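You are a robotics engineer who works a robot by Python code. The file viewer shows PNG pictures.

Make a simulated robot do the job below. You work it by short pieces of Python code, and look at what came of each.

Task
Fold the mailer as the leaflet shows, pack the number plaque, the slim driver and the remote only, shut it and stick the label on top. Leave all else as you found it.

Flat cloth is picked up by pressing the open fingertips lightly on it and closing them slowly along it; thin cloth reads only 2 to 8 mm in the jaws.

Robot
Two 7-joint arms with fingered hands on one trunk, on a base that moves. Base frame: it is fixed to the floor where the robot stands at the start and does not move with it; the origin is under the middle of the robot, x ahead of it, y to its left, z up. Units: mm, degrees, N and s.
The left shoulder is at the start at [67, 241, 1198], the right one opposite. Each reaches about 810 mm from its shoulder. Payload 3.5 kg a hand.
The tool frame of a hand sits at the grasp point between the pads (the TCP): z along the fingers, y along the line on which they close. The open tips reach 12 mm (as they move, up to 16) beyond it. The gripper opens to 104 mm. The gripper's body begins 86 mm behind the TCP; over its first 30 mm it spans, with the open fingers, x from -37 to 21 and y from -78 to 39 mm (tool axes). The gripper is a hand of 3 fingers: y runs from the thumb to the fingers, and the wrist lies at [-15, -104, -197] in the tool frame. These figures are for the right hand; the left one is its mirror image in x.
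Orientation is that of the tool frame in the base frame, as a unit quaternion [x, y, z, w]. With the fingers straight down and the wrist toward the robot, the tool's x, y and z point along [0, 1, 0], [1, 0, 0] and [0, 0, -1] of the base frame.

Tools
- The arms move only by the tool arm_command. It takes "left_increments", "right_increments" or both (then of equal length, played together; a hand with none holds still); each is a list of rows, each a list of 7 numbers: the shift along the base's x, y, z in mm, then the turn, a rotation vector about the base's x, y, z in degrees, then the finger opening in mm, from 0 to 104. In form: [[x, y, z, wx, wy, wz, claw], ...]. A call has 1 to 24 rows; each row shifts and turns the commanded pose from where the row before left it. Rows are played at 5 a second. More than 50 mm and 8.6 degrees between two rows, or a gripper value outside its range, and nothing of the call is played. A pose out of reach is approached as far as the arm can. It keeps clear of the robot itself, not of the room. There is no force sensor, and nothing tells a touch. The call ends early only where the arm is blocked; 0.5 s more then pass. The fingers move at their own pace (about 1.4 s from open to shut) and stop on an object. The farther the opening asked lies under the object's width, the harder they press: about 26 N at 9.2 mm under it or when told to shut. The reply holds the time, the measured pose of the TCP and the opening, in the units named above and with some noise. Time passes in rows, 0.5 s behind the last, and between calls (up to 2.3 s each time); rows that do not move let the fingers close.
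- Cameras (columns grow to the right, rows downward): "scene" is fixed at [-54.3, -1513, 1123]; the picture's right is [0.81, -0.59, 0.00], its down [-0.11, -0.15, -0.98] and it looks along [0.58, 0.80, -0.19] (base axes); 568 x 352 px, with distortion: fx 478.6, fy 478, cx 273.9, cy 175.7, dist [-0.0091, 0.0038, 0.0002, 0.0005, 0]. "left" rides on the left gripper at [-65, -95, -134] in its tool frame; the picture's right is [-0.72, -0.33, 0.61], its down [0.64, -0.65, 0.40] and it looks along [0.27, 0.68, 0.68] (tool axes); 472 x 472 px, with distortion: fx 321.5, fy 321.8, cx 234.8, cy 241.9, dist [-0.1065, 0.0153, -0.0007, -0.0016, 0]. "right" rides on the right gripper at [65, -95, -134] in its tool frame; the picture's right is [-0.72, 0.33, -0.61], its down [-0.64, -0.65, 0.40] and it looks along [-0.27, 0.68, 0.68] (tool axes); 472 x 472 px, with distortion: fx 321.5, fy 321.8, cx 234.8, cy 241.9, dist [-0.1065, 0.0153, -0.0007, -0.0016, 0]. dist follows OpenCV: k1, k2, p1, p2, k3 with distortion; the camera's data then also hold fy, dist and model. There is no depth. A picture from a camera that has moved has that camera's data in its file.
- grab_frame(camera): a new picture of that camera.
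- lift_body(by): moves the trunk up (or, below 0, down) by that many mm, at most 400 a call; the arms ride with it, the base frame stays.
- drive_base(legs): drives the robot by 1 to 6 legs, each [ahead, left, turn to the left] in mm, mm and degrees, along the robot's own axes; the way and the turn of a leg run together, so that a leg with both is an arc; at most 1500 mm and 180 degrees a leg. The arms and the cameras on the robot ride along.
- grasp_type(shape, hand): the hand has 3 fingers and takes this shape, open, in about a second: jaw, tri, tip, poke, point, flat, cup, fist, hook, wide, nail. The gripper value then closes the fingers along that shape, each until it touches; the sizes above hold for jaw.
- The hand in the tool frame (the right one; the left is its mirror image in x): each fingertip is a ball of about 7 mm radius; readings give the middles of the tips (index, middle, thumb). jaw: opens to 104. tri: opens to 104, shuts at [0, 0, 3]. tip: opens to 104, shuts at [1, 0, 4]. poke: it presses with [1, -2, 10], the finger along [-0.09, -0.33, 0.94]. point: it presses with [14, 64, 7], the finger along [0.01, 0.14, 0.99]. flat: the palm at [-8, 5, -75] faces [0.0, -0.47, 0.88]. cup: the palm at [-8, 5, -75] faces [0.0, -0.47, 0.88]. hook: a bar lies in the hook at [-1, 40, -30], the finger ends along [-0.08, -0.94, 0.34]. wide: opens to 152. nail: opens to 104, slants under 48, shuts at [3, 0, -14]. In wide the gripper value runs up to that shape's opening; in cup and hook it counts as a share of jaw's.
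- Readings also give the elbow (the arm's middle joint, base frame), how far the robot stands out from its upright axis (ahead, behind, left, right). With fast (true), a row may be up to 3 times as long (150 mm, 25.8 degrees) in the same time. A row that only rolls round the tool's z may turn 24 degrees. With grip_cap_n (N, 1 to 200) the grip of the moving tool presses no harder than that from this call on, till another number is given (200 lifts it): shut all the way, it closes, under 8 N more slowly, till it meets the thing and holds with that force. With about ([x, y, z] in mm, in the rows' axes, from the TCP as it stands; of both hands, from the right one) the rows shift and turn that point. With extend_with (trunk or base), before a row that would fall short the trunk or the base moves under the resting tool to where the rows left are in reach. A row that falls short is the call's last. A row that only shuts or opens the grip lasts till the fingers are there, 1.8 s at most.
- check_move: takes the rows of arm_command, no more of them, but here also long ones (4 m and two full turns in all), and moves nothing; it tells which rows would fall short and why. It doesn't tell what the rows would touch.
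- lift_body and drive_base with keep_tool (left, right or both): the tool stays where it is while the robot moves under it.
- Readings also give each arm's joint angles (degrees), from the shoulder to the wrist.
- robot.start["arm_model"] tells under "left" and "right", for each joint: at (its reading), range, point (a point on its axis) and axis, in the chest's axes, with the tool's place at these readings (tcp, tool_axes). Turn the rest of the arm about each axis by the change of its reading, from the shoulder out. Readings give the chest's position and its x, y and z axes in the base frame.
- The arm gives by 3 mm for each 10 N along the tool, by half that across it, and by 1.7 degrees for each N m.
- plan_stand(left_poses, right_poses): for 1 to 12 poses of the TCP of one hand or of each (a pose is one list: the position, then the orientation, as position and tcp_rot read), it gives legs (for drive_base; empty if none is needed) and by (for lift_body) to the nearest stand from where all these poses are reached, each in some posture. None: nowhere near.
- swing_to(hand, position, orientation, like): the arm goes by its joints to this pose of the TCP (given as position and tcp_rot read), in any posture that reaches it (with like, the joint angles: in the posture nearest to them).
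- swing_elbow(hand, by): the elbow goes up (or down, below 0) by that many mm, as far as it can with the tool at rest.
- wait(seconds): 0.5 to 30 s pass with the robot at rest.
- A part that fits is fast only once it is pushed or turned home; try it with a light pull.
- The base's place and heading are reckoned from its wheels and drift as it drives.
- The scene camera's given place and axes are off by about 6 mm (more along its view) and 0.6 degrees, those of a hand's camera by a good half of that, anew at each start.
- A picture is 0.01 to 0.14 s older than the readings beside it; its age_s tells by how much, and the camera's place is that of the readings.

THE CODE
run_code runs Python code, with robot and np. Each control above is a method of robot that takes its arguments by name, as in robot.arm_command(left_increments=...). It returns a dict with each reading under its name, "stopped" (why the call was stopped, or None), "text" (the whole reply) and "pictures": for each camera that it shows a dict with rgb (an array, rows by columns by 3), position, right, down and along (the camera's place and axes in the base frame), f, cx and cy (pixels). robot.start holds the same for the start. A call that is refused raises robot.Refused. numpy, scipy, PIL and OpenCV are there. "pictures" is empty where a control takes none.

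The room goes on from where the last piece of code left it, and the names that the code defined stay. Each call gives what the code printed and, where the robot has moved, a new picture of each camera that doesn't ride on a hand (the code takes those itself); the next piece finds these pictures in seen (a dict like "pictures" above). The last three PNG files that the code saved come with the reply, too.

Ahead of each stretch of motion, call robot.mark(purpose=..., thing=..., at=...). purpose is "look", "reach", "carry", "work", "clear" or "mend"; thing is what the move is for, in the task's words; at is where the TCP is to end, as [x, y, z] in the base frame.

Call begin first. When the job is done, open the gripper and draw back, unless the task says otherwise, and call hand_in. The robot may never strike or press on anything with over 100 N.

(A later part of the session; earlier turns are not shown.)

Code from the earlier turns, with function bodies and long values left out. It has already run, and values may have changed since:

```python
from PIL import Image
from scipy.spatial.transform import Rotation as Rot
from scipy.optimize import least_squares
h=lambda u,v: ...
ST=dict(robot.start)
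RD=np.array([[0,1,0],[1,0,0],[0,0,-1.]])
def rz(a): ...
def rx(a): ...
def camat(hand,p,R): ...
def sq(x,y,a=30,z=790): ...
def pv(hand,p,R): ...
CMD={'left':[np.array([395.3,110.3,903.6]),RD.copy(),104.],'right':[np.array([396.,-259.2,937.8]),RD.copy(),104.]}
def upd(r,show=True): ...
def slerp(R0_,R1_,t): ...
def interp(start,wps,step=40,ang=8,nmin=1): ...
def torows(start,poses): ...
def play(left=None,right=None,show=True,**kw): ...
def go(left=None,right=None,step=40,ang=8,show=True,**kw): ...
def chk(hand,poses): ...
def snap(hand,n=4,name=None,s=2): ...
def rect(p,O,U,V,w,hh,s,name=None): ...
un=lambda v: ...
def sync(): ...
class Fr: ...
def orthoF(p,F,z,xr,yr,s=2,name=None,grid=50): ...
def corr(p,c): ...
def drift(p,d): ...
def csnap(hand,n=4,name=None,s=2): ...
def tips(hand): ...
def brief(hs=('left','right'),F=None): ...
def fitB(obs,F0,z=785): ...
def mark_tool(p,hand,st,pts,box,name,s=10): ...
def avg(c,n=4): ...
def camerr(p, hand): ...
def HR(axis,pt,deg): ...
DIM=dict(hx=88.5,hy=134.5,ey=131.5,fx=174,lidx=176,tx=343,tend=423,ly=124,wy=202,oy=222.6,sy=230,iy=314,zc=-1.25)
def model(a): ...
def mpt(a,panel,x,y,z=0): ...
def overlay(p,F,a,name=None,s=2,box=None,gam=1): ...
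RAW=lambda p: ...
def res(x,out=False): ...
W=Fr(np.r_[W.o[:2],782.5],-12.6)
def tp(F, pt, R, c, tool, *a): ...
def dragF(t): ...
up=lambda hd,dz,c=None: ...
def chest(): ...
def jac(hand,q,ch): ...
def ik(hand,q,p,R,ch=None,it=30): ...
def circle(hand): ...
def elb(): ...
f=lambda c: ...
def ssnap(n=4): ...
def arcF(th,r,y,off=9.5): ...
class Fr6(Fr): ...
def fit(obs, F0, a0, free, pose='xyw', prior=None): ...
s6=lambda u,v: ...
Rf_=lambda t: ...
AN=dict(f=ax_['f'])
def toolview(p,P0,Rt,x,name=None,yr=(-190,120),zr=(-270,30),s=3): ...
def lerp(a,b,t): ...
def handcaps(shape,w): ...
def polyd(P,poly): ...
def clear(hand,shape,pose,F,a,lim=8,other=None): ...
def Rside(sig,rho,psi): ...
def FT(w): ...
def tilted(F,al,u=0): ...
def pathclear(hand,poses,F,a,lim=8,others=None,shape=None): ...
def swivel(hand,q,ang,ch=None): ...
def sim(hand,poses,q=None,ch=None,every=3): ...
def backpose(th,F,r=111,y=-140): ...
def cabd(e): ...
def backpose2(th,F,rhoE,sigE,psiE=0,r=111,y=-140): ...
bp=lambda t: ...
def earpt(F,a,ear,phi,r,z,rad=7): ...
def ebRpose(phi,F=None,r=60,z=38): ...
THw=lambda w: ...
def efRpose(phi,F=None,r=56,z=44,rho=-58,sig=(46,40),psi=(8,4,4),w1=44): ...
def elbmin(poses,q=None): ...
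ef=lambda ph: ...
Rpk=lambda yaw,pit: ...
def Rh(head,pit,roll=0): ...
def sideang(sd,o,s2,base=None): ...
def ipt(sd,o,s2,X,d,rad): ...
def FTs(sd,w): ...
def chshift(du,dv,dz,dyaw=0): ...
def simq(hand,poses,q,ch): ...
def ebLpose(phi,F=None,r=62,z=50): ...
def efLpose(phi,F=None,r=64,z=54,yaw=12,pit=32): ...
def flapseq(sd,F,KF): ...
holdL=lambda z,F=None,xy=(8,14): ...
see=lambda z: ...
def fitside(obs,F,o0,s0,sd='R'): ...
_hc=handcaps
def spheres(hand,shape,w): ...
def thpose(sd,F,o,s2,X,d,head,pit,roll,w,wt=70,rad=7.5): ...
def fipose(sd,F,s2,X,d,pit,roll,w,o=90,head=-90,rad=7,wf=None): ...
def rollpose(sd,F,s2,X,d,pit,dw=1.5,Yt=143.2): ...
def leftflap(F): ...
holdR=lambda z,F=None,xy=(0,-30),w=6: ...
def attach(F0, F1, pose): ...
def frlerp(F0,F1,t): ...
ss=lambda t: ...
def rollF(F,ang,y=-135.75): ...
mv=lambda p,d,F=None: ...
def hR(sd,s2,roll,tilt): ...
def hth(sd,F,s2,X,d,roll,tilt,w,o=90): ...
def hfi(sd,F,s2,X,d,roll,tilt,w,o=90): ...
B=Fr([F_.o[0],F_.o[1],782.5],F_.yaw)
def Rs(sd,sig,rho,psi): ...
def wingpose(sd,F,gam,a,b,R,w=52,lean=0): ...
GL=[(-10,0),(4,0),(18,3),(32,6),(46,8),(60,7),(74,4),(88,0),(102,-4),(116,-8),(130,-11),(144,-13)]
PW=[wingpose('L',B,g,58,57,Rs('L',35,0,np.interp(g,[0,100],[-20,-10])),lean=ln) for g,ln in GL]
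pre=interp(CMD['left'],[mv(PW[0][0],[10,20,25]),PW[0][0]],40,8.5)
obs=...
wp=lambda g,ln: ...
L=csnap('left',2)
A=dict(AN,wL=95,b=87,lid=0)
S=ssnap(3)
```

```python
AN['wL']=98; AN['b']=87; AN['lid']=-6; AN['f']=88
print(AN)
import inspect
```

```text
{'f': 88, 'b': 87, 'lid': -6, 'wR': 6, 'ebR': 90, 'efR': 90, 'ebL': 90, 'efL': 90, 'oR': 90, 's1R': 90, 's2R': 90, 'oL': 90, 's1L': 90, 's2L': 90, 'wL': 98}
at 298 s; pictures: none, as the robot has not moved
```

```python
ps=ssnap(6); Image.fromarray(ps['rgb']).resize((1704,1056),Image.BICUBIC).save('s.png')
pl=csnap('left',4,'l.png'); pr=csnap('right',4,'r.png')
brief(F=B); elb(); print(ST['robot x, y, heading'], ST['chest position'])
print(ST['left_joint angles'],ST['right_joint angles'])
print(DIM)
```

```text
left cmd [  8.9 153.6 149.3] err [ 0.2 -0.4  0.6] w 52.1 tips [[43.5, 152.8, 153.0], [41.4, 163.2, 138.9], [-24.9, 145.5, 148.6]] tool [[-6.2, 33.8, 3.4], [11.5, 33.5, 2.8], [0.1, -34.9, 2.1]]
right cmd [  5.6 -22.4   3. ] err [ 2.7 -0.7 10.2] w 5.4 tips [[12.2, -12.2, 9.6], [23.6, -24.3, 9.6], [0.5, -30.5, 10.1]] tool [[5.4, 10.2, 3.6], [-11.2, 10.4, 3.6], [-0.2, -10.8, 3.1]]
elbows W [-212.   -78.3  177.3] [-192.1 -796.4  190.8]
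[145.3, -114.6, -12.5] [183.8, -125.9, 1218.2]
[27.5, 25.6, -37.2, 110.8, 26.4, -47.2, 75.8] [31.4, 26.4, -33.7, 92.0, 42.4, -62.1, -12.2]
{'hx': 88.5, 'hy': 134.5, 'ey': 131.5, 'fx': 174, 'lidx': 176, 'tx': 346, 'tend': 425, 'ly': 124, 'wy': 204, 'oy': 224, 'sy': 231.4, 'iy': 318, 'zc': -1.25}
at 298 s; pictures: s.png, l.png, r.png
```

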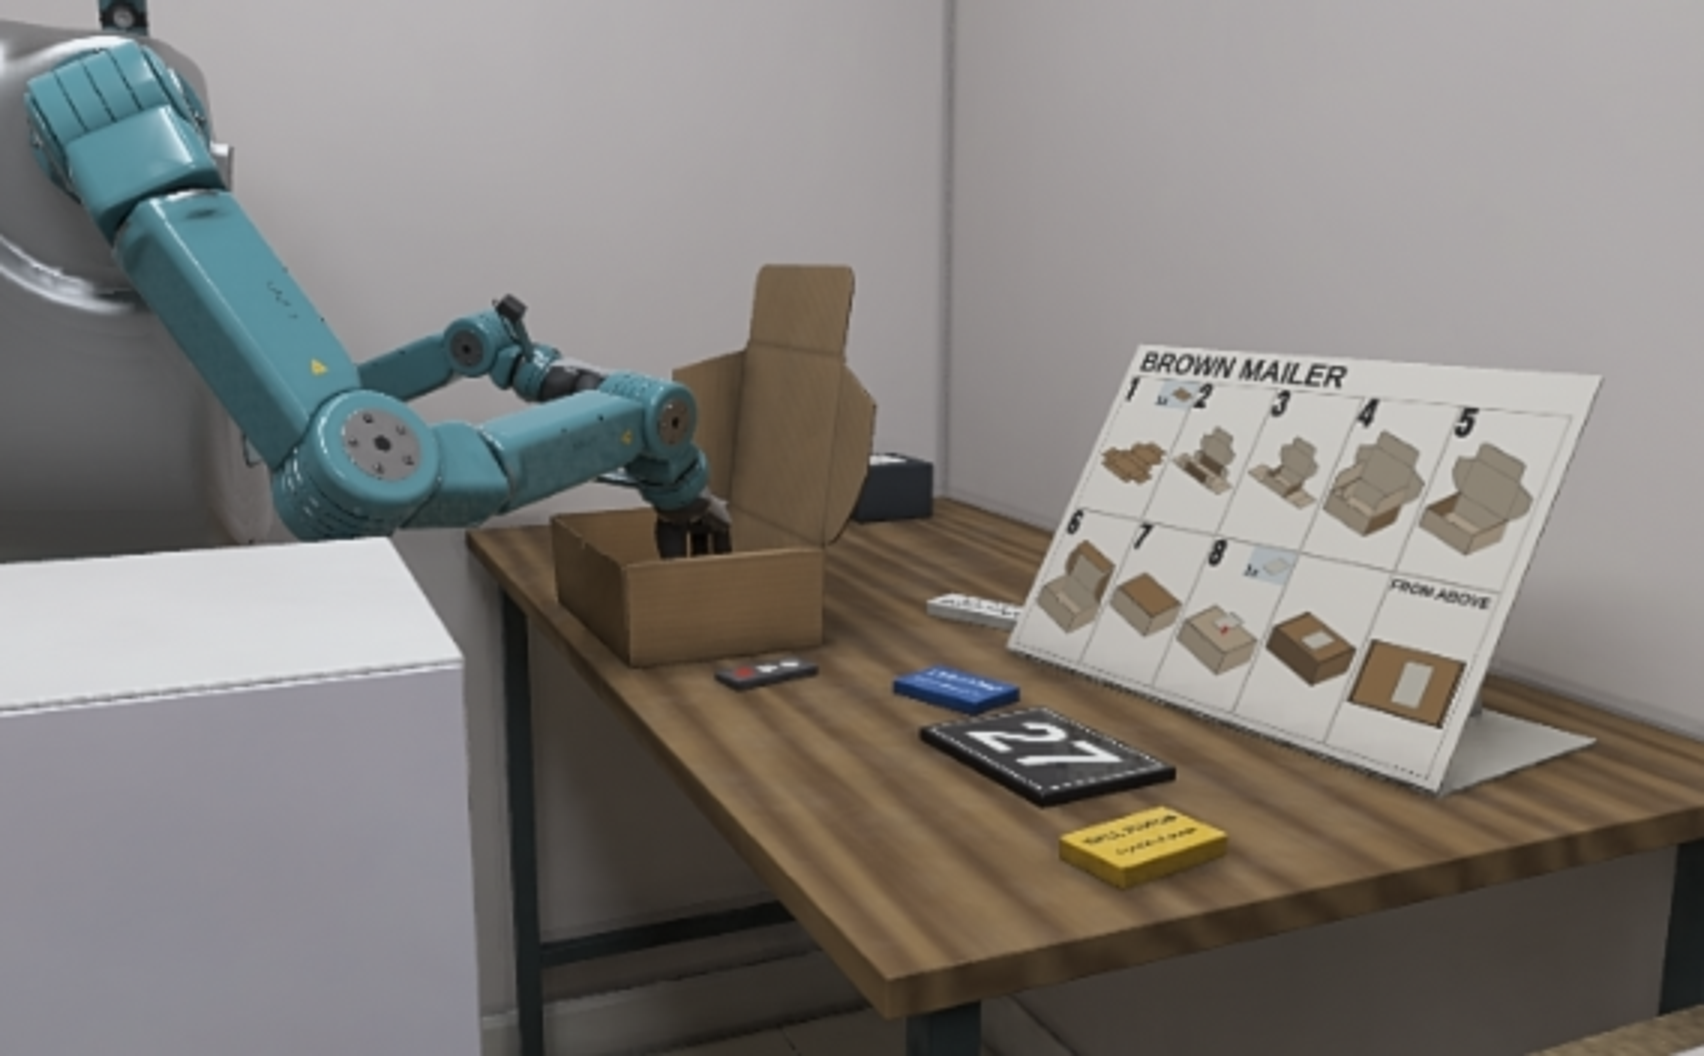

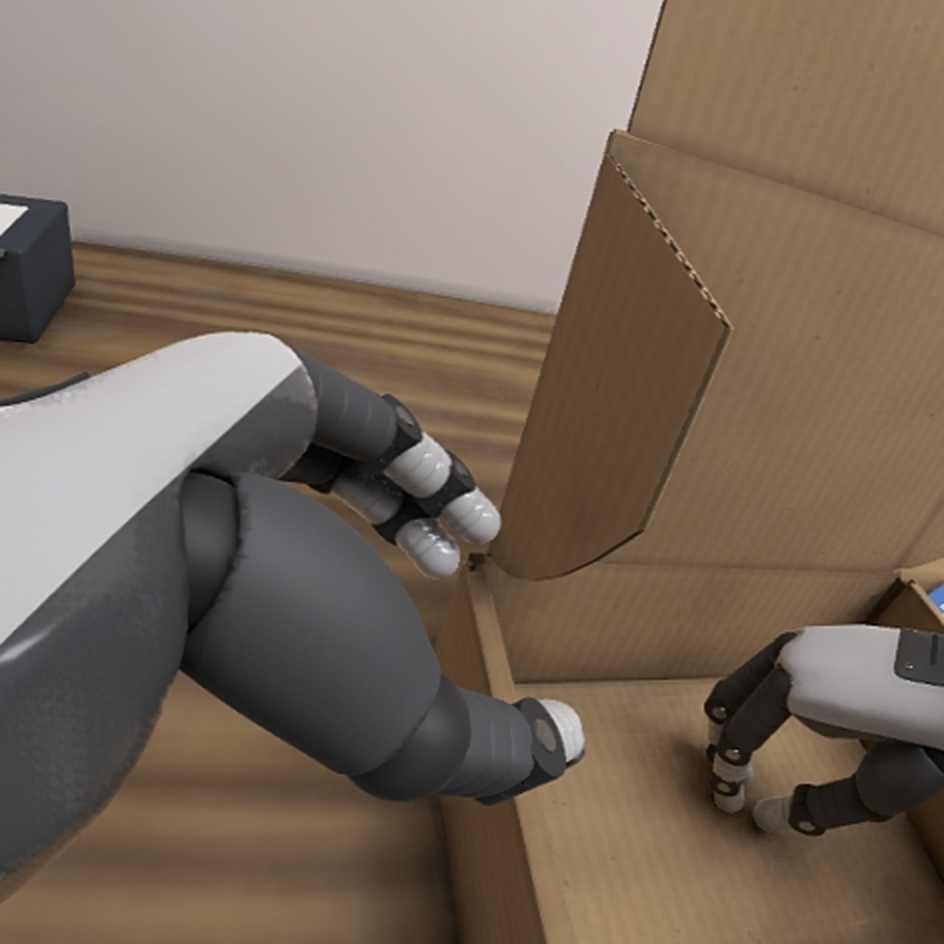

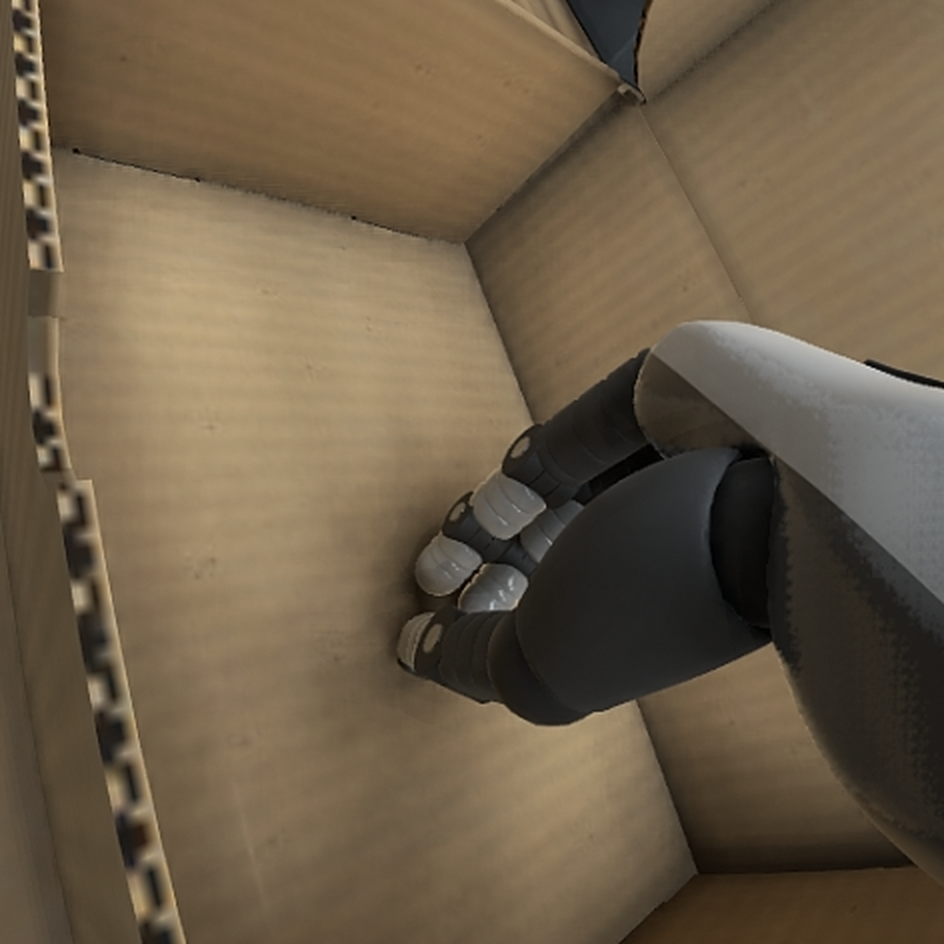

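```python
def two_pt(Tt,It,Tb,Ib,zhint):
    # rotation that maps tool vector It-Tt on Ib-Tb, tool z nearest zhint
    a=un(np.array(It)-Tt); b=un(np.array(Ib)-Tb)
    za=un(np.array([0,0,1.])-a*a[2]); zb=un(np.array(zhint,float)-b*(b@zhint))
    return np.c_[b,zb,np.cross(b,zb)]@np.c_[a,za,np.cross(a,za)].T
IX=lambda w:np.array([6,7+w/2,3.5])
def tuckpose(th,d=58,a=152,Yt=-103,Yi=-103,psi=0,gap=0,F=None,A0=None):
    F=F or B; A={**(A0 or AN),'tuck':th}
    Tb=mpt(A,'tuck',346+d,Yt,-2.5-7.5-gap); Ib=mpt(A,'lid',176+a,Yi,6.4+gap)
    L=np.linalg.norm(Tb-Ib); w=np.sqrt(L*L-36)-15
    ax=un(Ib-Tb); z0=un(np.array([0,1.,0])-ax*ax[1]); zh=Rot.from_rotvec(ax*np.radians(psi)).apply(z0)
    R=two_pt(THw(w),IX(w),Tb,Ib,zh)
    return tp(F,Tb,R,w,THw(w)),A
for th in (0,20,40,60,80,105):
    for (Yt,Yi,psi) in ((-103,-103,0),(-103,-103,10),(-107,-98,0),(-108,-90,0),(-98,-108,0)):
        p,A=tuckpose(th,Yt=Yt,Yi=Yi,psi=psi)
        R=B.R.T@p[1]
        print(th,Yt,Yi,psi,'w%.0f'%p[2],'z',R[:,2].round(2),'wr',B.inv(p[0]+p[1]@[-15,-104,-197]).round(0),clear('right','jaw',p,B,A,4))
```

```text
0 -103 -103 0 w63 z [-0.  1. -0.] wr [ 152. -303.  376.] {'ix0-wR': -5, 'ix1-wR': -1, 'th2-tuck': -1, 'ix2-lid': 0, 'ix1-lid': 1, 'ix2-wR': 2, 'th1-tuck': 3}
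0 -103 -103 10 w63 z [ 0.2  1.  -0.1] wr [ 120. -298.  388.] {'th2-tuck': -3, 'th1-tuck': 0, 'ix2-lid': 0, 'ix1-lid': 4}
0 -107 -98 0 w63 z [0.  1.  0.1] wr [ 144. -313.  354.] {'ix0-wR': -6, 'th2-tuck': -1, 'ix2-lid': 0, 'ix1-wR': 0, 'ix1-lid': 1, 'palm-wR': 3}
0 -108 -90 0 w65 z [0.1 1.  0.2] wr [ 135. -317.  332.] {'ix0-wR': -7, 'palm-wR': -6, 'th2-tuck': -1, 'ix2-lid': 0, 'ix1-lid': 2, 'ix1-wR': 2, 'ix0-lid': 2}
0 -98 -108 0 w63 z [-0.1  1.  -0.1] wr [ 161. -287.  399.] {'ix0-wR': -4, 'ix1-wR': -3, 'th2-tuck': -1, 'ix2-lid': 0, 'ix2-wR': 0, 'ix1-lid': 1, 'th1-tuck': 1}
20 -103 -103 0 w60 z [-0.  1. -0.] wr [ 115. -303.  381.] {'ix0-wR': -6, 'ix1-wR': -4, 'ix1-lid': -1, 'ix2-lid': -1, 'th2-tuck': 0, 'ix2-wR': 0, 'th1-tuck': 3}
20 -103 -103 10 w60 z [ 0.2  1.  -0. ] wr [  80. -298.  385.] {'th2-tuck': -3, 'ix2-lid': 0, 'th1-tuck': 0, 'ix1-lid': 2, 'ix1-wR': 3, 'ix2-wR': 3, 'ix0-wR': 3}
20 -107 -98 0 w61 z [0.  1.  0.1] wr [ 112. -313.  357.] {'ix0-wR': -8, 'ix1-wR': -3, 'ix1-lid': -1, 'ix2-lid': -1, 'th2-tuck': -1, 'palm-wR': 2, 'ix0-lid': 4, 'ix2-wR': 4}
20 -108 -90 0 w62 z [0.  1.  0.2] wr [ 109. -318.  333.] {'ix0-wR': -10, 'palm-wR': -9, 'ix1-wR': -2, 'ix0-lid': -2, 'ix1-lid': -2, 'th2-tuck': -1, 'ix2-lid': -1}
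20 -98 -108 0 w61 z [-0.   1.  -0.1] wr [ 117. -287.  407.] {'ix0-wR': -5, 'ix1-wR': -4, 'ix2-wR': -1, 'ix1-lid': -1, 'ix2-lid': -1, 'th2-tuck': -1, 'th1-tuck': 1}
40 -103 -103 0 w57 z [ 0.  1. -0.] wr [  76. -303.  376.] {'ix0-wR': -8, 'ix1-wR': -7, 'ix1-lid': -4, 'ix2-lid': -3, 'ix2-wR': -2, 'th2-tuck': 0, 'th1-tuck': 3}
40 -103 -103 10 w57 z [0.2 1.  0. ] wr [  42. -298.  370.] {'th2-tuck': -2, 'ix0-wR': -1, 'ix1-wR': -1, 'ix1-lid': 0, 'ix2-lid': 0, 'th1-tuck': 1, 'ix2-wR': 1}
40 -107 -98 0 w57 z [-0.   1.   0.1] wr [  81. -314.  351.] {'ix0-wR': -10, 'ix1-wR': -8, 'ix1-lid': -5, 'ix2-lid': -4, 'th2-tuck': -1, 'palm-wR': 0, 'ix0-lid': 1, 'ix2-wR': 3}
40 -108 -90 0 w59 z [-0.   1.   0.2] wr [  85. -318.  325.] {'palm-wR': -12, 'ix0-wR': -10, 'ix1-wR': -8, 'ix0-lid': -8, 'ix1-lid': -8, 'ix2-lid': -4, 'th2-tuck': -1}
40 -98 -108 0 w57 z [ 0.   1.  -0.1] wr [  72. -286.  402.] {'ix0-wR': -6, 'ix1-wR': -6, 'ix2-wR': -3, 'ix1-lid': -2, 'ix2-lid': -2, 'th2-tuck': -1, 'th1-tuck': 2}
60 -103 -103 0 w51 z [ 0.  1. -0.] wr [  40. -302.  359.] {'ix0-wR': -10, 'ix1-wR': -9, 'ix1-lid': -7, 'ix2-lid': -6, 'ix2-wR': -4, 'th2-tuck': 0, 'th1-tuck': 4}
60 -103 -103 10 w51 z [0.2 1.  0.1] wr [   9. -298.  344.] {'ix0-wR': -6, 'ix1-wR': -6, 'ix1-lid': -4, 'ix2-lid': -4, 'ix2-wR': -2, 'th2-tuck': -2, 'th1-tuck': 1}
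60 -107 -98 0 w52 z [-0.1  1.   0.1] wr [  52. -314.  334.] {'ix1-lid': -9, 'ix1-wR': -9, 'ix0-wR': -7, 'ix2-lid': -7, 'palm-wR': -4, 'th2-tuck': -1, 'ix0-lid': 1, 'ix2-wR': 2, 'mid0-wR': 3, 'mid1-wR': 3}
60 -108 -90 0 w54 z [-0.1  1.   0.2] wr [  65. -319.  309.] {'palm-wR': -9, 'ix1-lid': -8, 'ix2-lid': -8, 'ix0-lid': -5, 'ix0-wR': -5, 'ix1-wR': -5, 'th2-tuck': -1, 'mid0-wR': 0, 'mid1-wR': 2, 'mid0-lid': 2, 'mid1-lid': 2}
60 -98 -108 0 w52 z [ 0.1  1.  -0.1] wr [  28. -284.  385.] {'ix0-wR': -8, 'ix1-wR': -8, 'ix2-wR': -5, 'ix1-lid': -4, 'ix2-lid': -4, 'th2-tuck': -1, 'th1-tuck': 3}
80 -103 -103 0 w45 z [ 0.  1. -0.] wr [  10. -302.  331.] {'ix1-lid': -8, 'ix2-lid': -8, 'ix0-wR': -8, 'ix1-wR': -7, 'ix2-wR': -4, 'mid0-wR': -3, 'mid1-wR': -3, 'th2-tuck': 0, 'mid1-lid': 2, 'mid2-lid': 3, 'mid2-wR': 4, 'palm-wR': 4}
80 -103 -103 10 w45 z [0.1 1.  0.1] wr [ -15. -298.  307.] {'ix0-wR': -10, 'ix1-wR': -9, 'ix1-lid': -8, 'ix2-lid': -8, 'ix2-wR': -4, 'th2-tuck': -1, 'mid0-wR': 1, 'mid1-wR': 1, 'th1-tuck': 2, 'palm-wR': 2, 'mid1-lid': 4}
80 -107 -98 0 w46 z [-0.1  1.   0.1] wr [  31. -315.  309.] {'ix2-lid': -8, 'mid0-wR': -7, 'mid1-wR': -7, 'ix1-lid': -6, 'palm-wR': -5, 'ix1-wR': -4, 'mid1-lid': -2, 'ix0-wR': -2, 'th2-tuck': -1, 'mid0-lid': 1, 'mid2-lid': 1, 'ix2-wR': 3, 'ix0-lid': 3}
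80 -108 -90 0 w48 z [-0.2  1.   0.2] wr [  52. -320.  286.] {'palm-wR': -12, 'mid0-wR': -10, 'mid0-lid': -9, 'mid1-lid': -9, 'mid1-wR': -8, 'ix2-lid': -8, 'ix1-lid': -5, 'th2-tuck': -1, 'mid2-lid': 0, 'ix0-wR': 2, 'ix0-lid': 2, 'ix1-wR': 3}
80 -98 -108 0 w46 z [ 0.1  1.  -0.1] wr [ -12. -282.  354.] {'ix0-wR': -9, 'ix1-wR': -9, 'ix2-wR': -7, 'ix1-lid': -6, 'ix2-lid': -6, 'th2-tuck': -1, 'mid0-wR': 1, 'mid1-wR': 1, 'th1-tuck': 4}
105 -103 -103 0 w37 z [ 0.  1. -0.] wr [ -16. -302.  281.] {'mid0-wR': -10, 'mid1-wR': -9, 'mid1-lid': -8, 'ix2-lid': -7, 'mid2-lid': -7, 'palm-wR': -5, 'ix1-lid': -4, 'mid2-wR': -4, 'ix1-wR': -3, 'ix2-wR': -2, 'ix0-wR': -2, 'th2-tuck': 0}
105 -103 -103 10 w37 z [0.1 1.  0.2] wr [ -29. -298.  249.] {'mid0-wR': -10, 'ix0-wR': -10, 'mid1-lid': -8, 'palm-wR': -8, 'mid1-wR': -8, 'ix2-lid': -8, 'mid2-lid': -7, 'ix1-lid': -5, 'ix1-wR': -4, 'ix2-wR': -2, 'th2-tuck': -1, 'mid2-wR': 0, 'th1-tuck': 2, 'mid0-lid': 4}
105 -107 -98 0 w37 z [-0.1  1.   0.1] wr [  17. -317.  268.] {'palm-wR': -12, 'mid1-lid': -8, 'mid2-lid': -8, 'ix2-lid': -8, 'mid1-wR': -3, 'ix1-lid': -2, 'mid0-wR': -2, 'th2-tuck': -1, 'ix1-wR': 2, 'mid2-wR': 3}
105 -108 -90 0 w40 z [-0.3  0.9  0.1] wr [  50. -322.  254.] {'palm-wR': -13, 'ix2-lid': -8, 'mid2-lid': -7, 'mid1-lid': -6, 'th2-tuck': -1, 'ix1-lid': 0}
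105 -98 -108 0 w38 z [ 0.2  1.  -0.1] wr [ -49. -278.  294.] {'mid0-wR': -10, 'mid1-wR': -10, 'ix1-wR': -7, 'ix2-wR': -7, 'ix0-wR': -7, 'ix2-lid': -7, 'ix1-lid': -6, 'mid2-wR': -4, 'mid1-lid': -3, 'mid2-lid': -3, 'th2-tuck': 0}
at 298 s; pictures: none, as the robot has not moved
```

```python
def dists(hand,pose_B,A,panels):
    # signed-ish clearances of each capsule to panels, pose given in box frame
    p,R,w=pose_B; C=_hc('jaw',w); M=model(A); out={}
    for n,a,b,r0,r1 in C:
        t=np.linspace(0,1,9)[:,None]; P=np.array(a,float)*(1-t)+np.array(b,float)*t; rr=r0+(r1-r0)*t[:,0]
        if hand=='left': P=P*[-1,1,1]
        X=p+P@R.T
        for k in panels:
            T,poly=M[k]; q=(X-T[:3,3])@T[:3,:3]; out.setdefault(k,[]).append((n,q,rr,poly))
    return out
def tuckopt(th,x0,Rprev,wa=1.):
    A={**AN,'tuck':th}
    def mk(x):
        R=Rot.from_rotvec(x[:3]).as_matrix()@Rprev; w=x[3]; Tb=mpt(A,'tuck',346+x[4],x[5],-10)
        return (Tb-R@THw(w),R,w)
    Tl=model(A)['lid'][0]
    def f(x):
        P=mk(x); r=[]; D=dists('right',P,A,('lid','wR','tuck'))
        for k in D:
            for n,q,rr,poly in D[k]:
                s=-1 if (k=='tuck' and n.startswith('th')) else 1
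                dp=polyd(q[:,:2],poly); dz=s*(q[:,2]+1.25)
                d=np.where(dz>0,np.hypot(dp,dz),np.where(dp>12,np.hypot(dp,dz),dz+dp))-1.25-rr
                m=-0.8 if n in('th2','ix2','mid2') else 1.5
                r.append(3*np.minimum(d-m,0).min())
        I=P[0]+P[1]@IX(P[2]); q=(I-Tl[:3,3])@Tl[:3,:3]
        r+=[(q[2]-6.4)*1.5,(q[1]+106)*.5,(q[0]-176-152)*.12*wa,(x[4]-60)*.6,(x[5]+104)*.6]+list(np.degrees(x[:3])*.06)
        return np.array(r)
    s=least_squares(f,x0,diff_step=1e-3,x_scale=[.02,.02,.02,1,1,1]); P=mk(s.x); I=P[0]+P[1]@IX(P[2]); q=(I-Tl[:3,3])@Tl[:3,:3]
    pose=(B.p(P[0]),B.R@P[1],P[2])
    print(th,'w%.0f d%.0f Yt%.0f'%tuple(s.x[3:]),'ix a,Y,n',(q-[176,0,0]).round(0),'y',P[1][:,1].round(2),'z',P[1][:,2].round(2),'wr',(P[0]+P[1]@[-15,-104,-197]).round(0),clear('right','jaw',pose,B,A,2))
    return pose,P[1],s.x
Rp=B.R.T@tuckpose(0,psi=6)[0][1]; x=np.array([1e-3,1e-3,1e-3,63,60,-104.]); TK={}
for th in (0,15,30,45,60,75,90,105,115):
    pose,Rp,x=tuckopt(th,np.r_[1e-3,1e-3,1e-3,x[3:]],Rp); TK[th]=pose
```

```text
0 w55 d60 Yt-104 ix a,Y,n [ 162. -106.    7.] y [-0.5 -0.  -0.9] z [ 0.   1.  -0.1] wr [ 147. -300.  392.] {'th2-tuck': -1, 'ix2-lid': 0, 'ix0-wR': 1}
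15 w50 d60 Yt-104 ix a,Y,n [ 164. -106.    7.] y [-0.3 -0.  -1. ] z [ 0.1  1.  -0.1] wr [ 109. -298.  399.] {'th2-tuck': -1, 'ix2-lid': 0, 'ix0-wR': 1, 'ix1-wR': 1}
30 w54 d59 Yt-104 ix a,Y,n [ 158. -108.    8.] y [-0.1 -0.  -1. ] z [ 0.1  1.  -0.1] wr [  66. -297.  392.] {'th2-tuck': -1, 'ix0-wR': 1, 'ix1-wR': 1, 'ix2-lid': 1, 'ix2-wR': 2, 'ix1-lid': 2}
45 w68 d60 Yt-104 ix a,Y,n [ 140. -109.    8.] y [ 0.1 -0.1 -1. ] z [ 0.2  1.  -0. ] wr [  38. -296.  375.] {'th2-tuck': -2, 'ix0-wR': 1, 'ix1-wR': 1, 'ix2-wR': 1, 'ix2-lid': 2, 'ix1-lid': 2}
60 w69 d60 Yt-102 ix a,Y,n [ 132. -109.    8.] y [ 0.2 -0.1 -1. ] z [ 0.2  1.  -0. ] wr [  16. -292.  362.] {'th2-tuck': -1, 'ix1-wR': 1, 'ix2-wR': 1, 'ix0-wR': 1, 'th1-tuck': 1, 'ix2-lid': 2, 'ix1-lid': 2}
75 w69 d60 Yt-102 ix a,Y,n [ 124. -108.    8.] y [ 0.3 -0.1 -0.9] z [ 0.2  1.  -0. ] wr [  -7. -290.  339.] {'th2-tuck': -1, 'ix1-wR': 1, 'ix2-wR': 1, 'ix2-lid': 1, 'ix1-lid': 1, 'th1-tuck': 2, 'ix0-wR': 2}
90 w64 d59 Yt-102 ix a,Y,n [ 118. -109.    8.] y [ 0.4 -0.1 -0.9] z [0.3 0.9 0.1] wr [ -37. -283.  311.] {'th2-tuck': -1, 'ix1-wR': 1, 'ix2-wR': 1, 'th1-tuck': 1, 'ix2-lid': 2, 'ix1-lid': 2}
105 w56 d58 Yt-102 ix a,Y,n [ 112. -109.    8.] y [ 0.5 -0.1 -0.9] z [0.4 0.9 0.2] wr [ -72. -266.  270.] {'th2-tuck': -1, 'ix1-wR': 1, 'ix2-wR': 1, 'ix1-lid': 1, 'ix2-lid': 1, 'th1-tuck': 1}
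115 w50 d58 Yt-103 ix a,Y,n [ 109. -109.    8.] y [ 0.6 -0.  -0.8] z [0.6 0.8 0.3] wr [ -97. -244.  232.] {'th2-tuck': -1, 'ix2-lid': 1, 'ix1-lid': 1, 'th1-tuck': 1, 'ix1-wR': 2, 'ix2-wR': 2}
at 298 s; pictures: none, as the robot has not moved
```

```python
print(GL)
for g in (0,20,40,60,90,120,145):
    for psi in (30,10,-10,-20):
        p,A=wingpose('R',B,g,58,57,Rs('R',35,0,psi),52,0); A['tuck']=58
        R=B.R.T@p[1]
        print(g,psi,'y',R[:,1].round(2),'z',R[:,2].round(2),'wr',B.inv(p[0]+p[1]@[-15,-104,-197]).round(0),clear('right','jaw',p,B,A,3))
```

```text
[(-10, 0), (4, 0), (18, 3), (32, 6), (46, 8), (60, 7), (74, 4), (88, 0), (102, -4), (116, -8), (130, -11), (144, -13)]
0 30 y [0.9 0.5 0. ] z [-0.4  0.7 -0.6] wr [  80. -398.  246.] {'ix2-wR': 0}
0 10 y [1.  0.2 0. ] z [-0.1  0.8 -0.6] wr [   6. -374.  247.] {'ix2-wR': 0}
0 -10 y [ 1.  -0.2  0. ] z [ 0.1  0.8 -0.6] wr [ -55. -326.  247.] {'ix2-wR': 0, 'mid2-wR': 0}
0 -20 y [ 0.9 -0.3  0. ] z [ 0.3  0.8 -0.6] wr [ -77. -295.  247.] {'ix1-wR': 0, 'mid2-wR': 0, 'ix0-wR': 1, 'ix2-wR': 1}
20 30 y [0.9 0.5 0. ] z [-0.4  0.7 -0.6] wr [  61. -399.  249.] {'ix2-wR': 0}
20 10 y [1.  0.2 0. ] z [-0.1  0.8 -0.6] wr [ -12. -374.  250.] {'ix2-wR': 0}
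20 -10 y [ 1.  -0.2  0. ] z [ 0.1  0.8 -0.6] wr [ -73. -326.  250.] {'ix2-wR': 0}
20 -20 y [ 0.9 -0.3  0. ] z [ 0.3  0.8 -0.6] wr [ -96. -295.  250.] {'ix2-wR': 0, 'mid2-wR': 2}
40 30 y [0.9 0.5 0. ] z [-0.4  0.7 -0.6] wr [  43. -393.  252.] {'ix2-wR': 0}
40 10 y [1.  0.2 0. ] z [-0.1  0.8 -0.6] wr [ -30. -368.  252.] {'ix2-wR': 0}
40 -10 y [ 1.  -0.2  0. ] z [ 0.1  0.8 -0.6] wr [ -90. -320.  253.] {'ix2-wR': 0}
40 -20 y [ 0.9 -0.3  0. ] z [ 0.3  0.8 -0.6] wr [-114. -288.  253.] {'ix2-wR': 0}
60 30 y [0.9 0.5 0. ] z [-0.4  0.7 -0.6] wr [  27. -381.  255.] {'ix2-wR': 0}
60 10 y [1.  0.2 0. ] z [-0.1  0.8 -0.6] wr [ -45. -356.  255.] {'ix2-wR': 0}
60 -10 y [ 1.  -0.2  0. ] z [ 0.1  0.8 -0.6] wr [-105. -308.  255.] {'ix2-wR': 0}
60 -20 y [ 0.9 -0.3  0. ] z [ 0.3  0.8 -0.6] wr [-128. -277.  255.] {'ix2-wR': 0}
90 30 y [0.9 0.5 0. ] z [-0.4  0.7 -0.6] wr [  13. -353.  257.] {'ix2-wR': 0}
90 10 y [1.  0.2 0. ] z [-0.1  0.8 -0.6] wr [ -59. -329.  257.] {'ix2-wR': 0}
90 -10 y [ 1.  -0.2  0. ] z [ 0.1  0.8 -0.6] wr [-119. -281.  257.] {'ix2-wR': 0}
90 -20 y [ 0.9 -0.3  0. ] z [ 0.3  0.8 -0.6] wr [-142. -250.  257.] {'ix2-wR': 0}
120 30 y [0.9 0.5 0. ] z [-0.4  0.7 -0.6] wr [  16. -321.  257.] {'ix1-wR': -2, 'ix2-wR': -2, 'mid1-wR': 2, 'mid2-wR': 2, 'ix0-wR': 3}
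120 10 y [1.  0.2 0. ] z [-0.1  0.8 -0.6] wr [ -57. -297.  257.] {'ix2-wR': 0}
120 -10 y [ 1.  -0.2  0. ] z [ 0.1  0.8 -0.6] wr [-117. -251.  257.] {'ix2-wR': 0}
120 -20 y [ 0.9 -0.3  0. ] z [ 0.3  0.8 -0.6] wr [-140. -220.  257.] {'ix2-wR': 0}
145 30 y [0.9 0.5 0. ] z [-0.4  0.7 -0.6] wr [  30. -299.  254.] {'ix0-wR': -10, 'ix1-wR': -10, 'mid1-wR': -9, 'mid0-wR': -9, 'mid2-wR': -9, 'ix2-wR': -8, 'mid0-lid': -1, 'mid1-lid': 1}
145 10 y [1.  0.2 0. ] z [-0.1  0.8 -0.6] wr [ -42. -275.  254.] {'ix1-wR': -3, 'ix2-wR': -3, 'mid1-wR': -1, 'mid2-wR': -1, 'ix0-wR': 1}
145 -10 y [ 1.  -0.2  0. ] z [ 0.1  0.8 -0.6] wr [-103. -228.  255.] {'ix2-wR': 0, 'ix1-wR': 3}
145 -20 y [ 0.9 -0.3  0. ] z [ 0.3  0.8 -0.6] wr [-126. -198.  255.] {'ix2-wR': 0}
at 298 s; pictures: none, as the robot has not moved
```

```python
def tuckopt2(th,x0,Rprev,w=60,wn=1.5):
    A={**AN,'tuck':th}
    def mk(x):
        R=Rot.from_rotvec(x[:3]).as_matrix()@Rprev; Tb=mpt(A,'tuck',346+x[3],x[4],-10)
        return (Tb-R@THw(w),R,w)
    Tl=model(A)['lid'][0]
    def f(x):
        P=mk(x); r=[]; D=dists('right',P,A,('lid','wR','tuck'))
        for k in D:
            for n,q,rr,poly in D[k]:
                s=-1 if (k=='tuck' and n.startswith('th')) else 1
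                dp=polyd(q[:,:2],poly); dz=s*(q[:,2]+1.25)
                d=np.where(dz>0,np.hypot(dp,dz),np.where(dp>12,np.hypot(dp,dz),dz+dp))-1.25-rr
                m=-0.8 if n in('th2','ix2','mid2') else 1.0
                r.append(3*np.minimum(d-m,0).min())
        I=P[0]+P[1]@IX(w); q=(I-Tl[:3,3])@Tl[:3,:3]
        r+=[(q[2]-6.4)*wn,(q[1]+103)*.7,(x[3]-60)*.6,(x[4]+101)*.7]+list(np.degrees(x[:3])*.08)
        return np.array(r)
    s=least_squares(f,x0,diff_step=1e-3,x_scale=[.02,.02,.02,1,1]); P=mk(s.x); I=P[0]+P[1]@IX(P[2]); q=(I-Tl[:3,3])@Tl[:3,:3]
    pose=(B.p(P[0]),B.R@P[1],P[2])
    print(th,'d%.0f Yt%.0f'%tuple(s.x[3:]),'ix a,Y,n',(q-[176,0,0]).round(0),'y',P[1][:,1].round(2),'z',P[1][:,2].round(2),'wr',(P[0]+P[1]@[-15,-104,-197]).round(0),clear('right','jaw',pose,B,A,2))
    return pose,P[1],s.x
Rp=B.R.T@TK[0][1]; x=np.array([1e-3,1e-3,1e-3,60,-102.]); TK={}
for th in (0,15,30,45,60,75,90,105,115):
    pose,Rp,x=tuckopt2(th,np.r_[1e-3,1e-3,1e-3,x[3:]],Rp,wn=1.5 if th<70 else .3); TK[th]=pose
ch2=chshift(100,-120,0)
wr=lambda g,ln,psi:wingpose('R',B,g,58,57,Rs('R',35,0,psi),lean=ln)[0]
leanf=lambda g:0.4*min(max(g,0),47)*np.cos(np.radians(g))
WG=[wr(g,leanf(g),np.interp(g,[0,140],[10,-10])) for g in (-10,6,20,35,50,65,80,95,110,125,140,148)]
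q0=np.array(ST['right_joint angles'])
pre=(B.p([20,-200,290])-W.R@[100,-120,0],TK[0][1],60)
P1=interp(CMD['right'],[holdR(125),pre]); q=sim('right',P1,q0,every=4)
print('--after drive'); pre2=(pre[0]+W.R@[100,-120,0],pre[1],60)
P2=interp(pre2,[mv(TK[0],[0,-40,0])]+[TK[t] for t in (0,15,30,45,60,75,90,105)]); q=sim('right',P2,q,ch2,every=3)
P3=interp(TK[105],[TK[60],mv(TK[60],[-10,-130,-30]),WG[0]]+WG[1:]); q=sim('right',P3,q,ch2,every=3)
```

```text
0 d61 Yt-100 ix a,Y,n [ 158. -104.    7.] y [-0.5 -0.  -0.9] z [ 0.   1.  -0.1] wr [ 146. -296.  392.] {'th2-tuck': -1, 'ix2-lid': 1, 'ix0-wR': 1, 'th1-tuck': 1, 'ix1-wR': 2}
15 d61 Yt-100 ix a,Y,n [ 156. -104.    7.] y [-0.2 -0.1 -1. ] z [ 0.1  1.  -0.1] wr [ 108. -295.  397.] {'th2-tuck': -1, 'ix0-wR': 1, 'ix2-lid': 1, 'th1-tuck': 1, 'ix1-wR': 1}
30 d60 Yt-101 ix a,Y,n [ 152. -104.    8.] y [-0.1 -0.  -1. ] z [ 0.1  1.  -0. ] wr [  74. -296.  388.] {'th2-tuck': -1, 'ix0-wR': 1, 'ix1-wR': 1, 'th1-tuck': 1, 'ix2-lid': 2, 'ix1-lid': 2}
45 d59 Yt-101 ix a,Y,n [ 148. -105.    9.] y [ 0.1 -0.1 -1. ] z [ 0.1  1.  -0. ] wr [  39. -293.  377.] {'th2-tuck': -1, 'ix0-wR': 1, 'ix1-wR': 1, 'th1-tuck': 1, 'ix1-lid': 1, 'ix2-lid': 1, 'ix2-wR': 1}
60 d59 Yt-101 ix a,Y,n [ 142. -106.    9.] y [ 0.3 -0.1 -1. ] z [ 0.2  1.  -0. ] wr [   9. -291.  359.] {'th2-tuck': -1, 'th1-tuck': 1, 'ix0-wR': 1, 'ix1-wR': 1, 'ix1-lid': 1, 'ix2-lid': 1, 'ix2-wR': 1}
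75 d59 Yt-101 ix a,Y,n [ 132. -103.   11.] y [ 0.4 -0.  -0.9] z [0.1 1.  0. ] wr [   1. -294.  337.] {'th2-tuck': -1, 'ix0-wR': 1, 'ix1-wR': 1, 'th1-tuck': 1}
90 d59 Yt-101 ix a,Y,n [ 120. -103.   10.] y [ 0.4 -0.  -0.9] z [0.2 1.  0.1] wr [ -19. -291.  312.] {'th2-tuck': -1, 'ix0-wR': 1, 'ix1-wR': 1, 'th1-tuck': 1, 'ix1-lid': 1, 'ix2-lid': 1}
105 d59 Yt-101 ix a,Y,n [ 106. -103.   10.] y [ 0.5 -0.  -0.9] z [0.2 1.  0.1] wr [ -28. -290.  290.] {'th2-tuck': 0, 'ix1-lid': 1, 'ix2-lid': 1, 'ix0-wR': 1, 'ix1-wR': 1, 'ix2-wR': 2}
115 d60 Yt-101 ix a,Y,n [  95. -103.    9.] y [ 0.4 -0.  -0.9] z [0.3 0.9 0.1] wr [ -43. -284.  270.] {'th2-tuck': 0, 'ix1-lid': 1, 'ix2-lid': 1, 'ix1-wR': 2}
r 3 e0.0 q [ 40  31 -30 106  50 -80  -6] sw 41 elb [-165 -819  224] wr [  49 -676  333]
r 7 e0.0 q [ 46  27 -26 101  53 -98  20] sw 36 elb [-138 -802  237] wr [  76 -682  371]
r 11 e0.0 q [  50   24  -20   95   57 -113   43] sw 31 elb [-121 -791  248] wr [ 101 -705  394]
r 15 e0.0 q [  54   32  -24   90   76 -114   73] sw 39 elb [-120 -823  274] wr [ 114 -740  402]
r 19 e0.0 q [  53   37  -23   90   92 -115  103] sw 42 elb [-136 -850  281] wr [ 107 -781  403]
r 23 e0.0 q [  46   42  -16   95  105 -112  135] sw 42 elb [-165 -872  273] wr [  77 -818  402]
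r 25 e0.0 q [  41   45  -11  100  111 -108  151] sw 43 elb [-185 -885  270] wr [  55 -833  404]
--after drive
r 2 e0.0 q [  60   30  -24   73   99 -108  142] sw 37 elb [  -3 -936  293] wr [ 256 -899  393]
r 5 e0.0 q [ 54  30 -24  88  93 -98 143] sw 37 elb [ -18 -936  271] wr [ 219 -858  398]
r 8 e0.0 q [ 44  34 -20 103  86 -87 137] sw 39 elb [ -56 -956  246] wr [ 167 -857  384]
r 11 e0.0 q [ 33  36 -17 114  77 -75 132] sw 40 elb [ -97 -968  224] wr [ 120 -853  359]
r 14 e0.0 q [ 18  35 -14 118  71 -60 119] sw 40 elb [-155 -962  192] wr [  83 -852  290]
r 2 e0.0 q [ 30  40 -13 113  81 -75 126] sw 42 elb [-114 -984  227] wr [ 117 -885  352]
r 5 e0.0 q [ 20  48  -2 104  94 -77 110] sw 48 elb [ -155 -1018   242] wr [ 108 -983  329]
r 8 e0.0 q [ 20  45  -3 103  89 -73  87] sw 47 elb [ -154 -1006   230] wr [ 113 -971  307]
r 11 e0.0 q [ 20  42  -5 101  86 -69  63] sw 45 elb [-152 -994  219] wr [ 117 -959  286]
r 14 e0.0 q [ 20  39  -6 100  85 -64  39] sw 43 elb [-150 -982  209] wr [ 121 -946  265]
r 17 e0.0 q [ 20  36  -8  98  85 -61  14] sw 41 elb [-149 -969  199] wr [ 125 -934  245]
r 20 e0.0 q [  4  39  -2 114  79 -54  24] sw 46 elb [-213 -984  197] wr [  55 -921  248]
r 23 e0.0 q [ -2  35  -3 126  62 -51  40] sw 42 elb [-241 -967  184] wr [  14 -875  254]
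r 26 e0.0 q [  3  24 -10 130  40 -57  53] sw 27 elb [-223 -913  154] wr [  15 -812  263]
r 28 e0.0 q [  6  19 -14 126  33 -58  55] sw 21 elb [-205 -886  145] wr [  30 -786  259]
at 298 s; pictures: none, as the robot has not moved
```

```python
def armclear(hand,q,ch,A,F=None):
    F=F or B; t,Rt,pp,J=jac(hand,q,ch); e,w=pp[3],pp[5]
    tt=np.linspace(0,1,16)[:,None]; X=F.inv(e*(1-tt)+w*tt); rr=50-12*tt[:,0]; best=(999,'')
    for k,(T,poly) in model(A).items():
        if k[:2] in('sf','sb'): continue
        qq=(X-T[:3,3])@T[:3,:3]; d=(np.hypot(polyd(qq[:,:2],poly),qq[:,2]+1.25)-1.25-rr).min()
        if d<best[0]: best=(round(d),k)
    return best
A2={**AN,'wR':98,'tuck':58}
def qswivel(hand,q,p,R,ch,sw):
    # posture with a wanted swivel angle
    q,e,pp=ik(hand,q,p,R,ch)
    for i in range(60):
        s=swivel(hand,q,None,ch)
        if abs(s-sw)<.7: break
        J=jac(hand,q,ch)[3]; n=np.linalg.svd(J)[2][-1]
        q1=ik(hand,q+n*1.0,p,R,ch)[0]; ds=swivel(hand,q1,None,ch)-s
        q,e,pp=ik(hand,q+n*np.clip((sw-s)/(ds if abs(ds)>1e-3 else 1e-3),-5,5),p,R,ch)
    return q,e,pp
for (du,dv,dz) in ((100,-60,0),(100,-120,0),(100,-120,-80),(130,-90,0),(100,-160,0)):
    ch=chshift(du,dv,dz)
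    for off in (0,20):
      for rho in (0,15):
        c=np.array([390,-668,9.])+off*np.array([.44,-.9,0])
        R=W.R@rz(26)@rx(rho)@RD
        for sw in (45,):
            q,e,pp=qswivel('right',q0,W.p(c),R,ch,sw)
            print((du,dv,dz),off,rho,'e%.0f'%e,q.round(0).astype(int),'elb',W.inv(pp[3]).round(0),'wr',B.inv(pp[5]).round(0),armclear('right',q,ch,A2),clear('right','jaw',(W.p(c),R,60),B,A2,25))
```

```text
(100, -60, 0) 0 0 e0 [ 66   7 -45  22  58 -40 -26] elb [  39. -750.  298.] wr [ 191. -164.  206.] (4, 'lid') {'th2-table': 1}
(100, -60, 0) 0 15 e11 [ 67   4 -11  12  50 -46 -42] elb [  45. -752.  311.] wr [ 190. -203.  199.] (33, 'wR') {'mid2-table': -1}
(100, -60, 0) 20 0 e6 [ 73   1 -43   2  69 -36 -42] elb [  47. -741.  313.] wr [ 193. -179.  205.] (7, 'lid') {'th2-table': 1}
(100, -60, 0) 20 15 e16 [ 68   2  28  11  15 -48 -48] elb [  45. -759.  312.] wr [ 190. -218.  201.] (45, 'lid') {'mid2-table': -1}
(100, -120, 0) 0 0 e1 [ 67  -7   0  14  14 -40 -29] elb [  48. -760.  323.] wr [ 189. -164.  207.] (7, 'wR') {'th2-table': 1}
(100, -120, 0) 0 15 e12 [ 67  -2  -5  12  39 -43 -37] elb [  45. -782.  311.] wr [ 190. -206.  199.] (44, 'wR') {'mid2-table': -1}
(100, -120, 0) 20 0 e9 [ 73  -4 -74   2  92 -33 -33] elb [  46. -771.  313.] wr [ 190. -181.  203.] (16, 'wR') {'th2-table': 1}
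(100, -120, 0) 20 15 e16 [ 68  -4  27  12  12 -45 -43] elb [  46. -790.  311.] wr [ 191. -222.  200.] (57, 'lid') {'mid2-table': -1}
(100, -120, -80) 0 0 e0 [ 67   9 -47  45  45 -55  -3] elb [  39. -821.  219.] wr [ 191. -164.  206.] (23, 'wR') {'th2-table': 1}
(100, -120, -80) 0 15 e0 [ 72   6 -45  25  69 -52 -20] elb [  52. -809.  247.] wr [ 213. -209.  196.] (55, 'lid') {'mid2-table': -1}
(100, -120, -80) 20 0 e0 [ 68   9 -46  40  48 -53  -8] elb [  43. -821.  227.] wr [ 200. -182.  206.] (38, 'wR') {'th2-table': 1}
(100, -120, -80) 20 15 e4 [ 74   4 -35  18  64 -53 -27] elb [  62. -787.  279.] wr [ 218. -225.  195.] (63, 'lid') {'mid2-table': -1}
(130, -90, 0) 0 0 e0 [ 57  13 -46  47  44 -47  -6] elb [  40. -811.  257.] wr [ 191. -164.  206.] (20, 'lid') {'th2-table': 1}
(130, -90, 0) 0 15 e0 [ 63  10 -44  27  72 -46 -27] elb [  61. -797.  284.] wr [ 213. -209.  196.] (51, 'lid') {'mid2-table': -1}
(130, -90, 0) 20 0 e0 [ 58  13 -45  43  48 -46 -11] elb [  46. -811.  264.] wr [ 200. -182.  206.] (35, 'wR') {'th2-table': 1}
(130, -90, 0) 20 15 e3 [ 64   4 -14  18  50 -51 -38] elb [  78. -776.  317.] wr [ 219. -225.  196.] (55, 'lid') {'mid2-table': -1}
(100, -160, 0) 0 0 e4 [ 70  -6 -52  12  55 -34 -16] elb [  42. -781.  314.] wr [ 183. -165.  207.] (13, 'wR') {'th2-table': 1}
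(100, -160, 0) 0 15 e14 [ 67  -9  25  12   8 -42 -37] elb [  43. -801.  310.] wr [ 187. -207.  199.] (50, 'wR') {'mid2-table': -1}
(100, -160, 0) 20 0 e7 [ 70  -4 -50  12  56 -34 -19] elb [  44. -790.  314.] wr [ 186. -183.  207.] (29, 'wR') {'th2-table': 1}
(100, -160, 0) 20 15 e17 [ 67  -6  12  12  21 -42 -37] elb [  44. -810.  310.] wr [ 189. -224.  200.] (64, 'lid') {'mid2-table': -1}
at 298 s; pictures: none, as the robot has not moved
```

```python
D3=np.array([120,-90,60.]); ch2=chshift(*D3)
Rhalf=slerp(CMD['right'][1],TK[0][1],.45)
pre=(B.p([25,-185,285])-W.R@D3,Rhalf,60)
P1=interp(CMD['right'],[holdR(100,xy=(-5,-35),w=20),pre]); pathclear('right',P1,B,AN,12); q=sim('right',P1,q0,every=3)
print('--after drive'); pre2=(pre[0]+W.R@D3,pre[1],60)
P2a=interp(pre2,[mv(TK[0],[-5,-45,0]),TK[0]]); pathclear('right',P2a,B,AN,8)
P2=P2a+interp(TK[0],[TK[t] for t in (15,30,45,60,75,90,105)]); q=sim('right',P2,q,ch2,every=4)
WG=[wr(g,leanf(g),np.interp(g,[0,100,148],[12,8,-3])) for g in (-12,6,20,35,50,65,80,95,110,125,140,148)]
P3=interp(TK[105],[TK[60],mv(TK[60],[-10,-130,-30]),WG[0]]+WG[1:]); E,e,Q=simq('right',P3,q,ch2); print(E[::3].round(0),min(cabd(x) for x in E),Q[-1].round(0))
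holdLj=lambda z,F=None,xy=(0,30),w=6,yaw=-45:tp(F or B,[xy[0],xy[1],z],rz(yaw)@RD,w,[0,0,11])
L0=(CMD['left'][0]+[0,0,60],CMD['left'][1],52)
ql,e,pp=ik('left',np.array(ST['left_joint angles']),L0[0],L0[1],chshift(60,-45,60)); ql,e,pp=ik('left',ql,L0[0],L0[1],ch2); print(ql.round(0),W.inv(pp[3]))
Rm=slerp(L0[1],holdLj(0)[1],.4)
PL1=interp(L0,[(B.p([-50,140,190]),Rm,20),holdLj(120,xy=(-25,45)),holdLj(60),holdLj(0)]); 
for i,p in enumerate(PL1): print(i,clear('left','jaw',p,B,AN,15),end=';')
print(); sim('left',PL1,ql,ch2,every=3)
```

```text
r 2 e0.0 q [ 36  32 -30 106  49 -77  -7] sw 42 elb [-179 -823  217] wr [  44 -681  308]
r 5 e0.0 q [ 39  32 -25 108  53 -93  14] sw 40 elb [-168 -824  226] wr [  47 -695  351]
r 8 e0.0 q [  42   32  -19  108   59 -107   34] sw 37 elb [-159 -827  235] wr [  50 -718  386]
r 11 e0.0 q [  46   40  -21  108   74 -111   58] sw 43 elb [-161 -862  266] wr [  50 -750  413]
r 12 e0.0 q [  46   41  -19  108   78 -114   65] sw 43 elb [-163 -866  268] wr [  48 -762  420]
--after drive
  right 10 {'ix1-wR': 6, 'ix2-wR': 6, 'ix0-wR': 8}
  right 11 {'ix2-wR': 4, 'ix1-wR': 5, 'ix0-wR': 7}
  right 12 {'th2-tuck': -1, 'ix1-wR': 3, 'ix0-wR': 3, 'ix2-wR': 3, 'ix2-lid': 3}
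  right 13 {'th2-tuck': -1, 'ix2-lid': 1, 'ix0-wR': 1, 'th1-tuck': 1, 'ix1-wR': 2, 'ix1-lid': 3, 'ix2-wR': 3, 'ix2-tuck': 7}
r 3 e0.0 q [  50   38  -22   92   85 -115   86] sw 42 elb [ -25 -943  334] wr [ 218 -871  454]
r 7 e0.0 q [  51   34  -20   81   90 -114  109] sw 39 elb [ -16 -928  329] wr [ 245 -891  422]
r 11 e0.0 q [  48   32  -16   76   95 -110  135] sw 35 elb [ -18 -917  316] wr [ 251 -904  393]
r 15 e0.0 q [  42   30  -16   90   89 -100  135] sw 34 elb [ -35 -911  294] wr [ 219 -858  398]
r 19 e0.0 q [ 27  33 -10 107  80 -84 124] sw 36 elb [ -96 -926  264] wr [ 150 -856  378]
r 23 e0.0 q [ 10  30  -4 114  74 -66 105] sw 35 elb [-170 -915  233] wr [  92 -853  312]
r 24 e0.0 q [  6  28  -4 113  74 -63 102] sw 34 elb [-184 -908  227] wr [  83 -852  290]
[[-157. -919.  238.]
 [-151. -952.  262.]
 [-164. -965.  270.]
 [-160. -952.  260.]
 [-155. -939.  252.]
 [-149. -926.  244.]
 [-165. -923.  239.]
 [-221. -924.  235.]
 [-231. -911.  228.]
 [-223. -868.  208.]] 55.27390354772691 [ -1.  18.  -5. 117.  53. -53.  29.]
[ -0.  49. -24. 135.  27. -38.  82.] [-209.8  -66.4  283. ]
0 {};1 {};2 {};3 {};4 {};5 {};6 {};7 {};8 {};9 {};10 {};11 {};12 {};13 {'th2-base': 0, 'ix2-base': 1, 'mid2-base': 1, 'th2-table': 3};
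l 2 e0.0 q [  7  56 -34 140  27 -44  69] sw 64 elb [-188  -45  309] wr [ -22 -270  328]
l 5 e0.0 q [ 22  47 -49 138  27 -59  51] sw 56 elb [-134  -80  284] wr [  -6 -323  335]
l 8 e0.0 q [ 36  32 -62 128  24 -73  36] sw 49 elb [ -69 -146  264] wr [  20 -403  331]
l 11 e0.0 q [ 38  24 -69 110  21 -65  28] sw 48 elb [ -55 -188  252] wr [  51 -447  268]
l 13 e0.0 q [ 34  22 -71  99  17 -54  27] sw 47 elb [ -70 -196  240] wr [  51 -447  208]
at 298 s; pictures: none, as the robot has not moved
```

```python
qL=np.array(ST['left_joint angles']); print(swivel('left',qL,None,None))
for sw in (20,15,10,5):
    q,e,pp=qswivel('left',qL,CMD['left'][0],CMD['left'][1],chest(),sw); print(sw,q.round(0),W.inv(pp[3]).round(0))
q1=qswivel('left',qL,CMD['left'][0],CMD['left'][1],chest(),12)[0]
L0=tuple(CMD['left']); Rm=slerp(L0[1],holdLj(0)[1],.35)
PL1=interp(L0,[(B.p([-42,140,140]),Rm,25),holdLj(115,xy=(-25,50))]); 
for i,p in enumerate(PL1): print(i,clear('left','jaw',p,B,AN,15),end=';')
print(); q2=sim('left',PL1,q1,None,every=2)
pL=PL1[-1]
for f in (.33,.66,1):
    q2,e,pp=ik('left',q2,pL[0],pL[1],chshift(*(D3*f))); print(q2.round(0),W.inv(pp[3]).round(0))
sim('left',interp(pL,[holdLj(60),holdLj(-8)]),q2,ch2,every=2)
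```

```text
37.74381781039435
20 [ 20.  14. -24. 111.  28. -54.  58.] [-239. -135.  151.]
15 [ 18.  10. -20. 111.  28. -56.  54.] [-245. -153.  146.]
10 [ 17.   6. -17. 111.  28. -58.  49.] [-251. -171.  142.]
5 [ 16.   2. -14. 111.  28. -60.  45.] [-255. -190.  140.]
0 {};1 {};2 {};3 {};4 {};5 {'mid0-wL': 12, 'mid1-wL': 12, 'ix0-wL': 14, 'ix1-wL': 14};6 {'mid0-wL': 6, 'mid1-wL': 7};7 {'mid0-wL': 13};8 {};9 {};10 {};
l 1 e0.0 q [ 19  12 -23 114  29 -62  45] sw 17 elb [-240 -143  149] wr [ -15 -263  264]
l 3 e0.0 q [ 22  15 -28 117  30 -67  40] sw 22 elb [-229 -129  156] wr [ -25 -275  278]
l 5 e0.0 q [ 31  13 -36 112  29 -71  33] sw 26 elb [-190 -141  171] wr [  -5 -312  294]
l 7 e0.0 q [ 39  10 -43 105  29 -75  26] sw 29 elb [-154 -161  190] wr [  11 -355  308]
l 9 e0.0 q [ 46   5 -50  98  29 -78  19] sw 33 elb [-124 -188  212] wr [  22 -402  319]
l 10 e0.0 q [ 50   3 -53  93  29 -80  15] sw 35 elb [-112 -204  225] wr [  27 -426  323]
[ 43.   9. -54. 105.  27. -81.  18.] [ -99. -198.  221.]
[ 36.  16. -55. 115.  24. -81.  20.] [ -91. -193.  224.]
[ 29.  23. -56. 124.  21. -79.  21.] [ -87. -186.  235.]
l 1 e0.0 q [ 29  20 -58 110  19 -68  18] sw 36 elb [ -87 -207  228] wr [  51 -447  268]
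l 3 e0.0 q [ 26  18 -60  98  16 -56  17] sw 36 elb [-102 -214  220] wr [  51 -447  200]
at 298 s; pictures: none, as the robot has not moved
```

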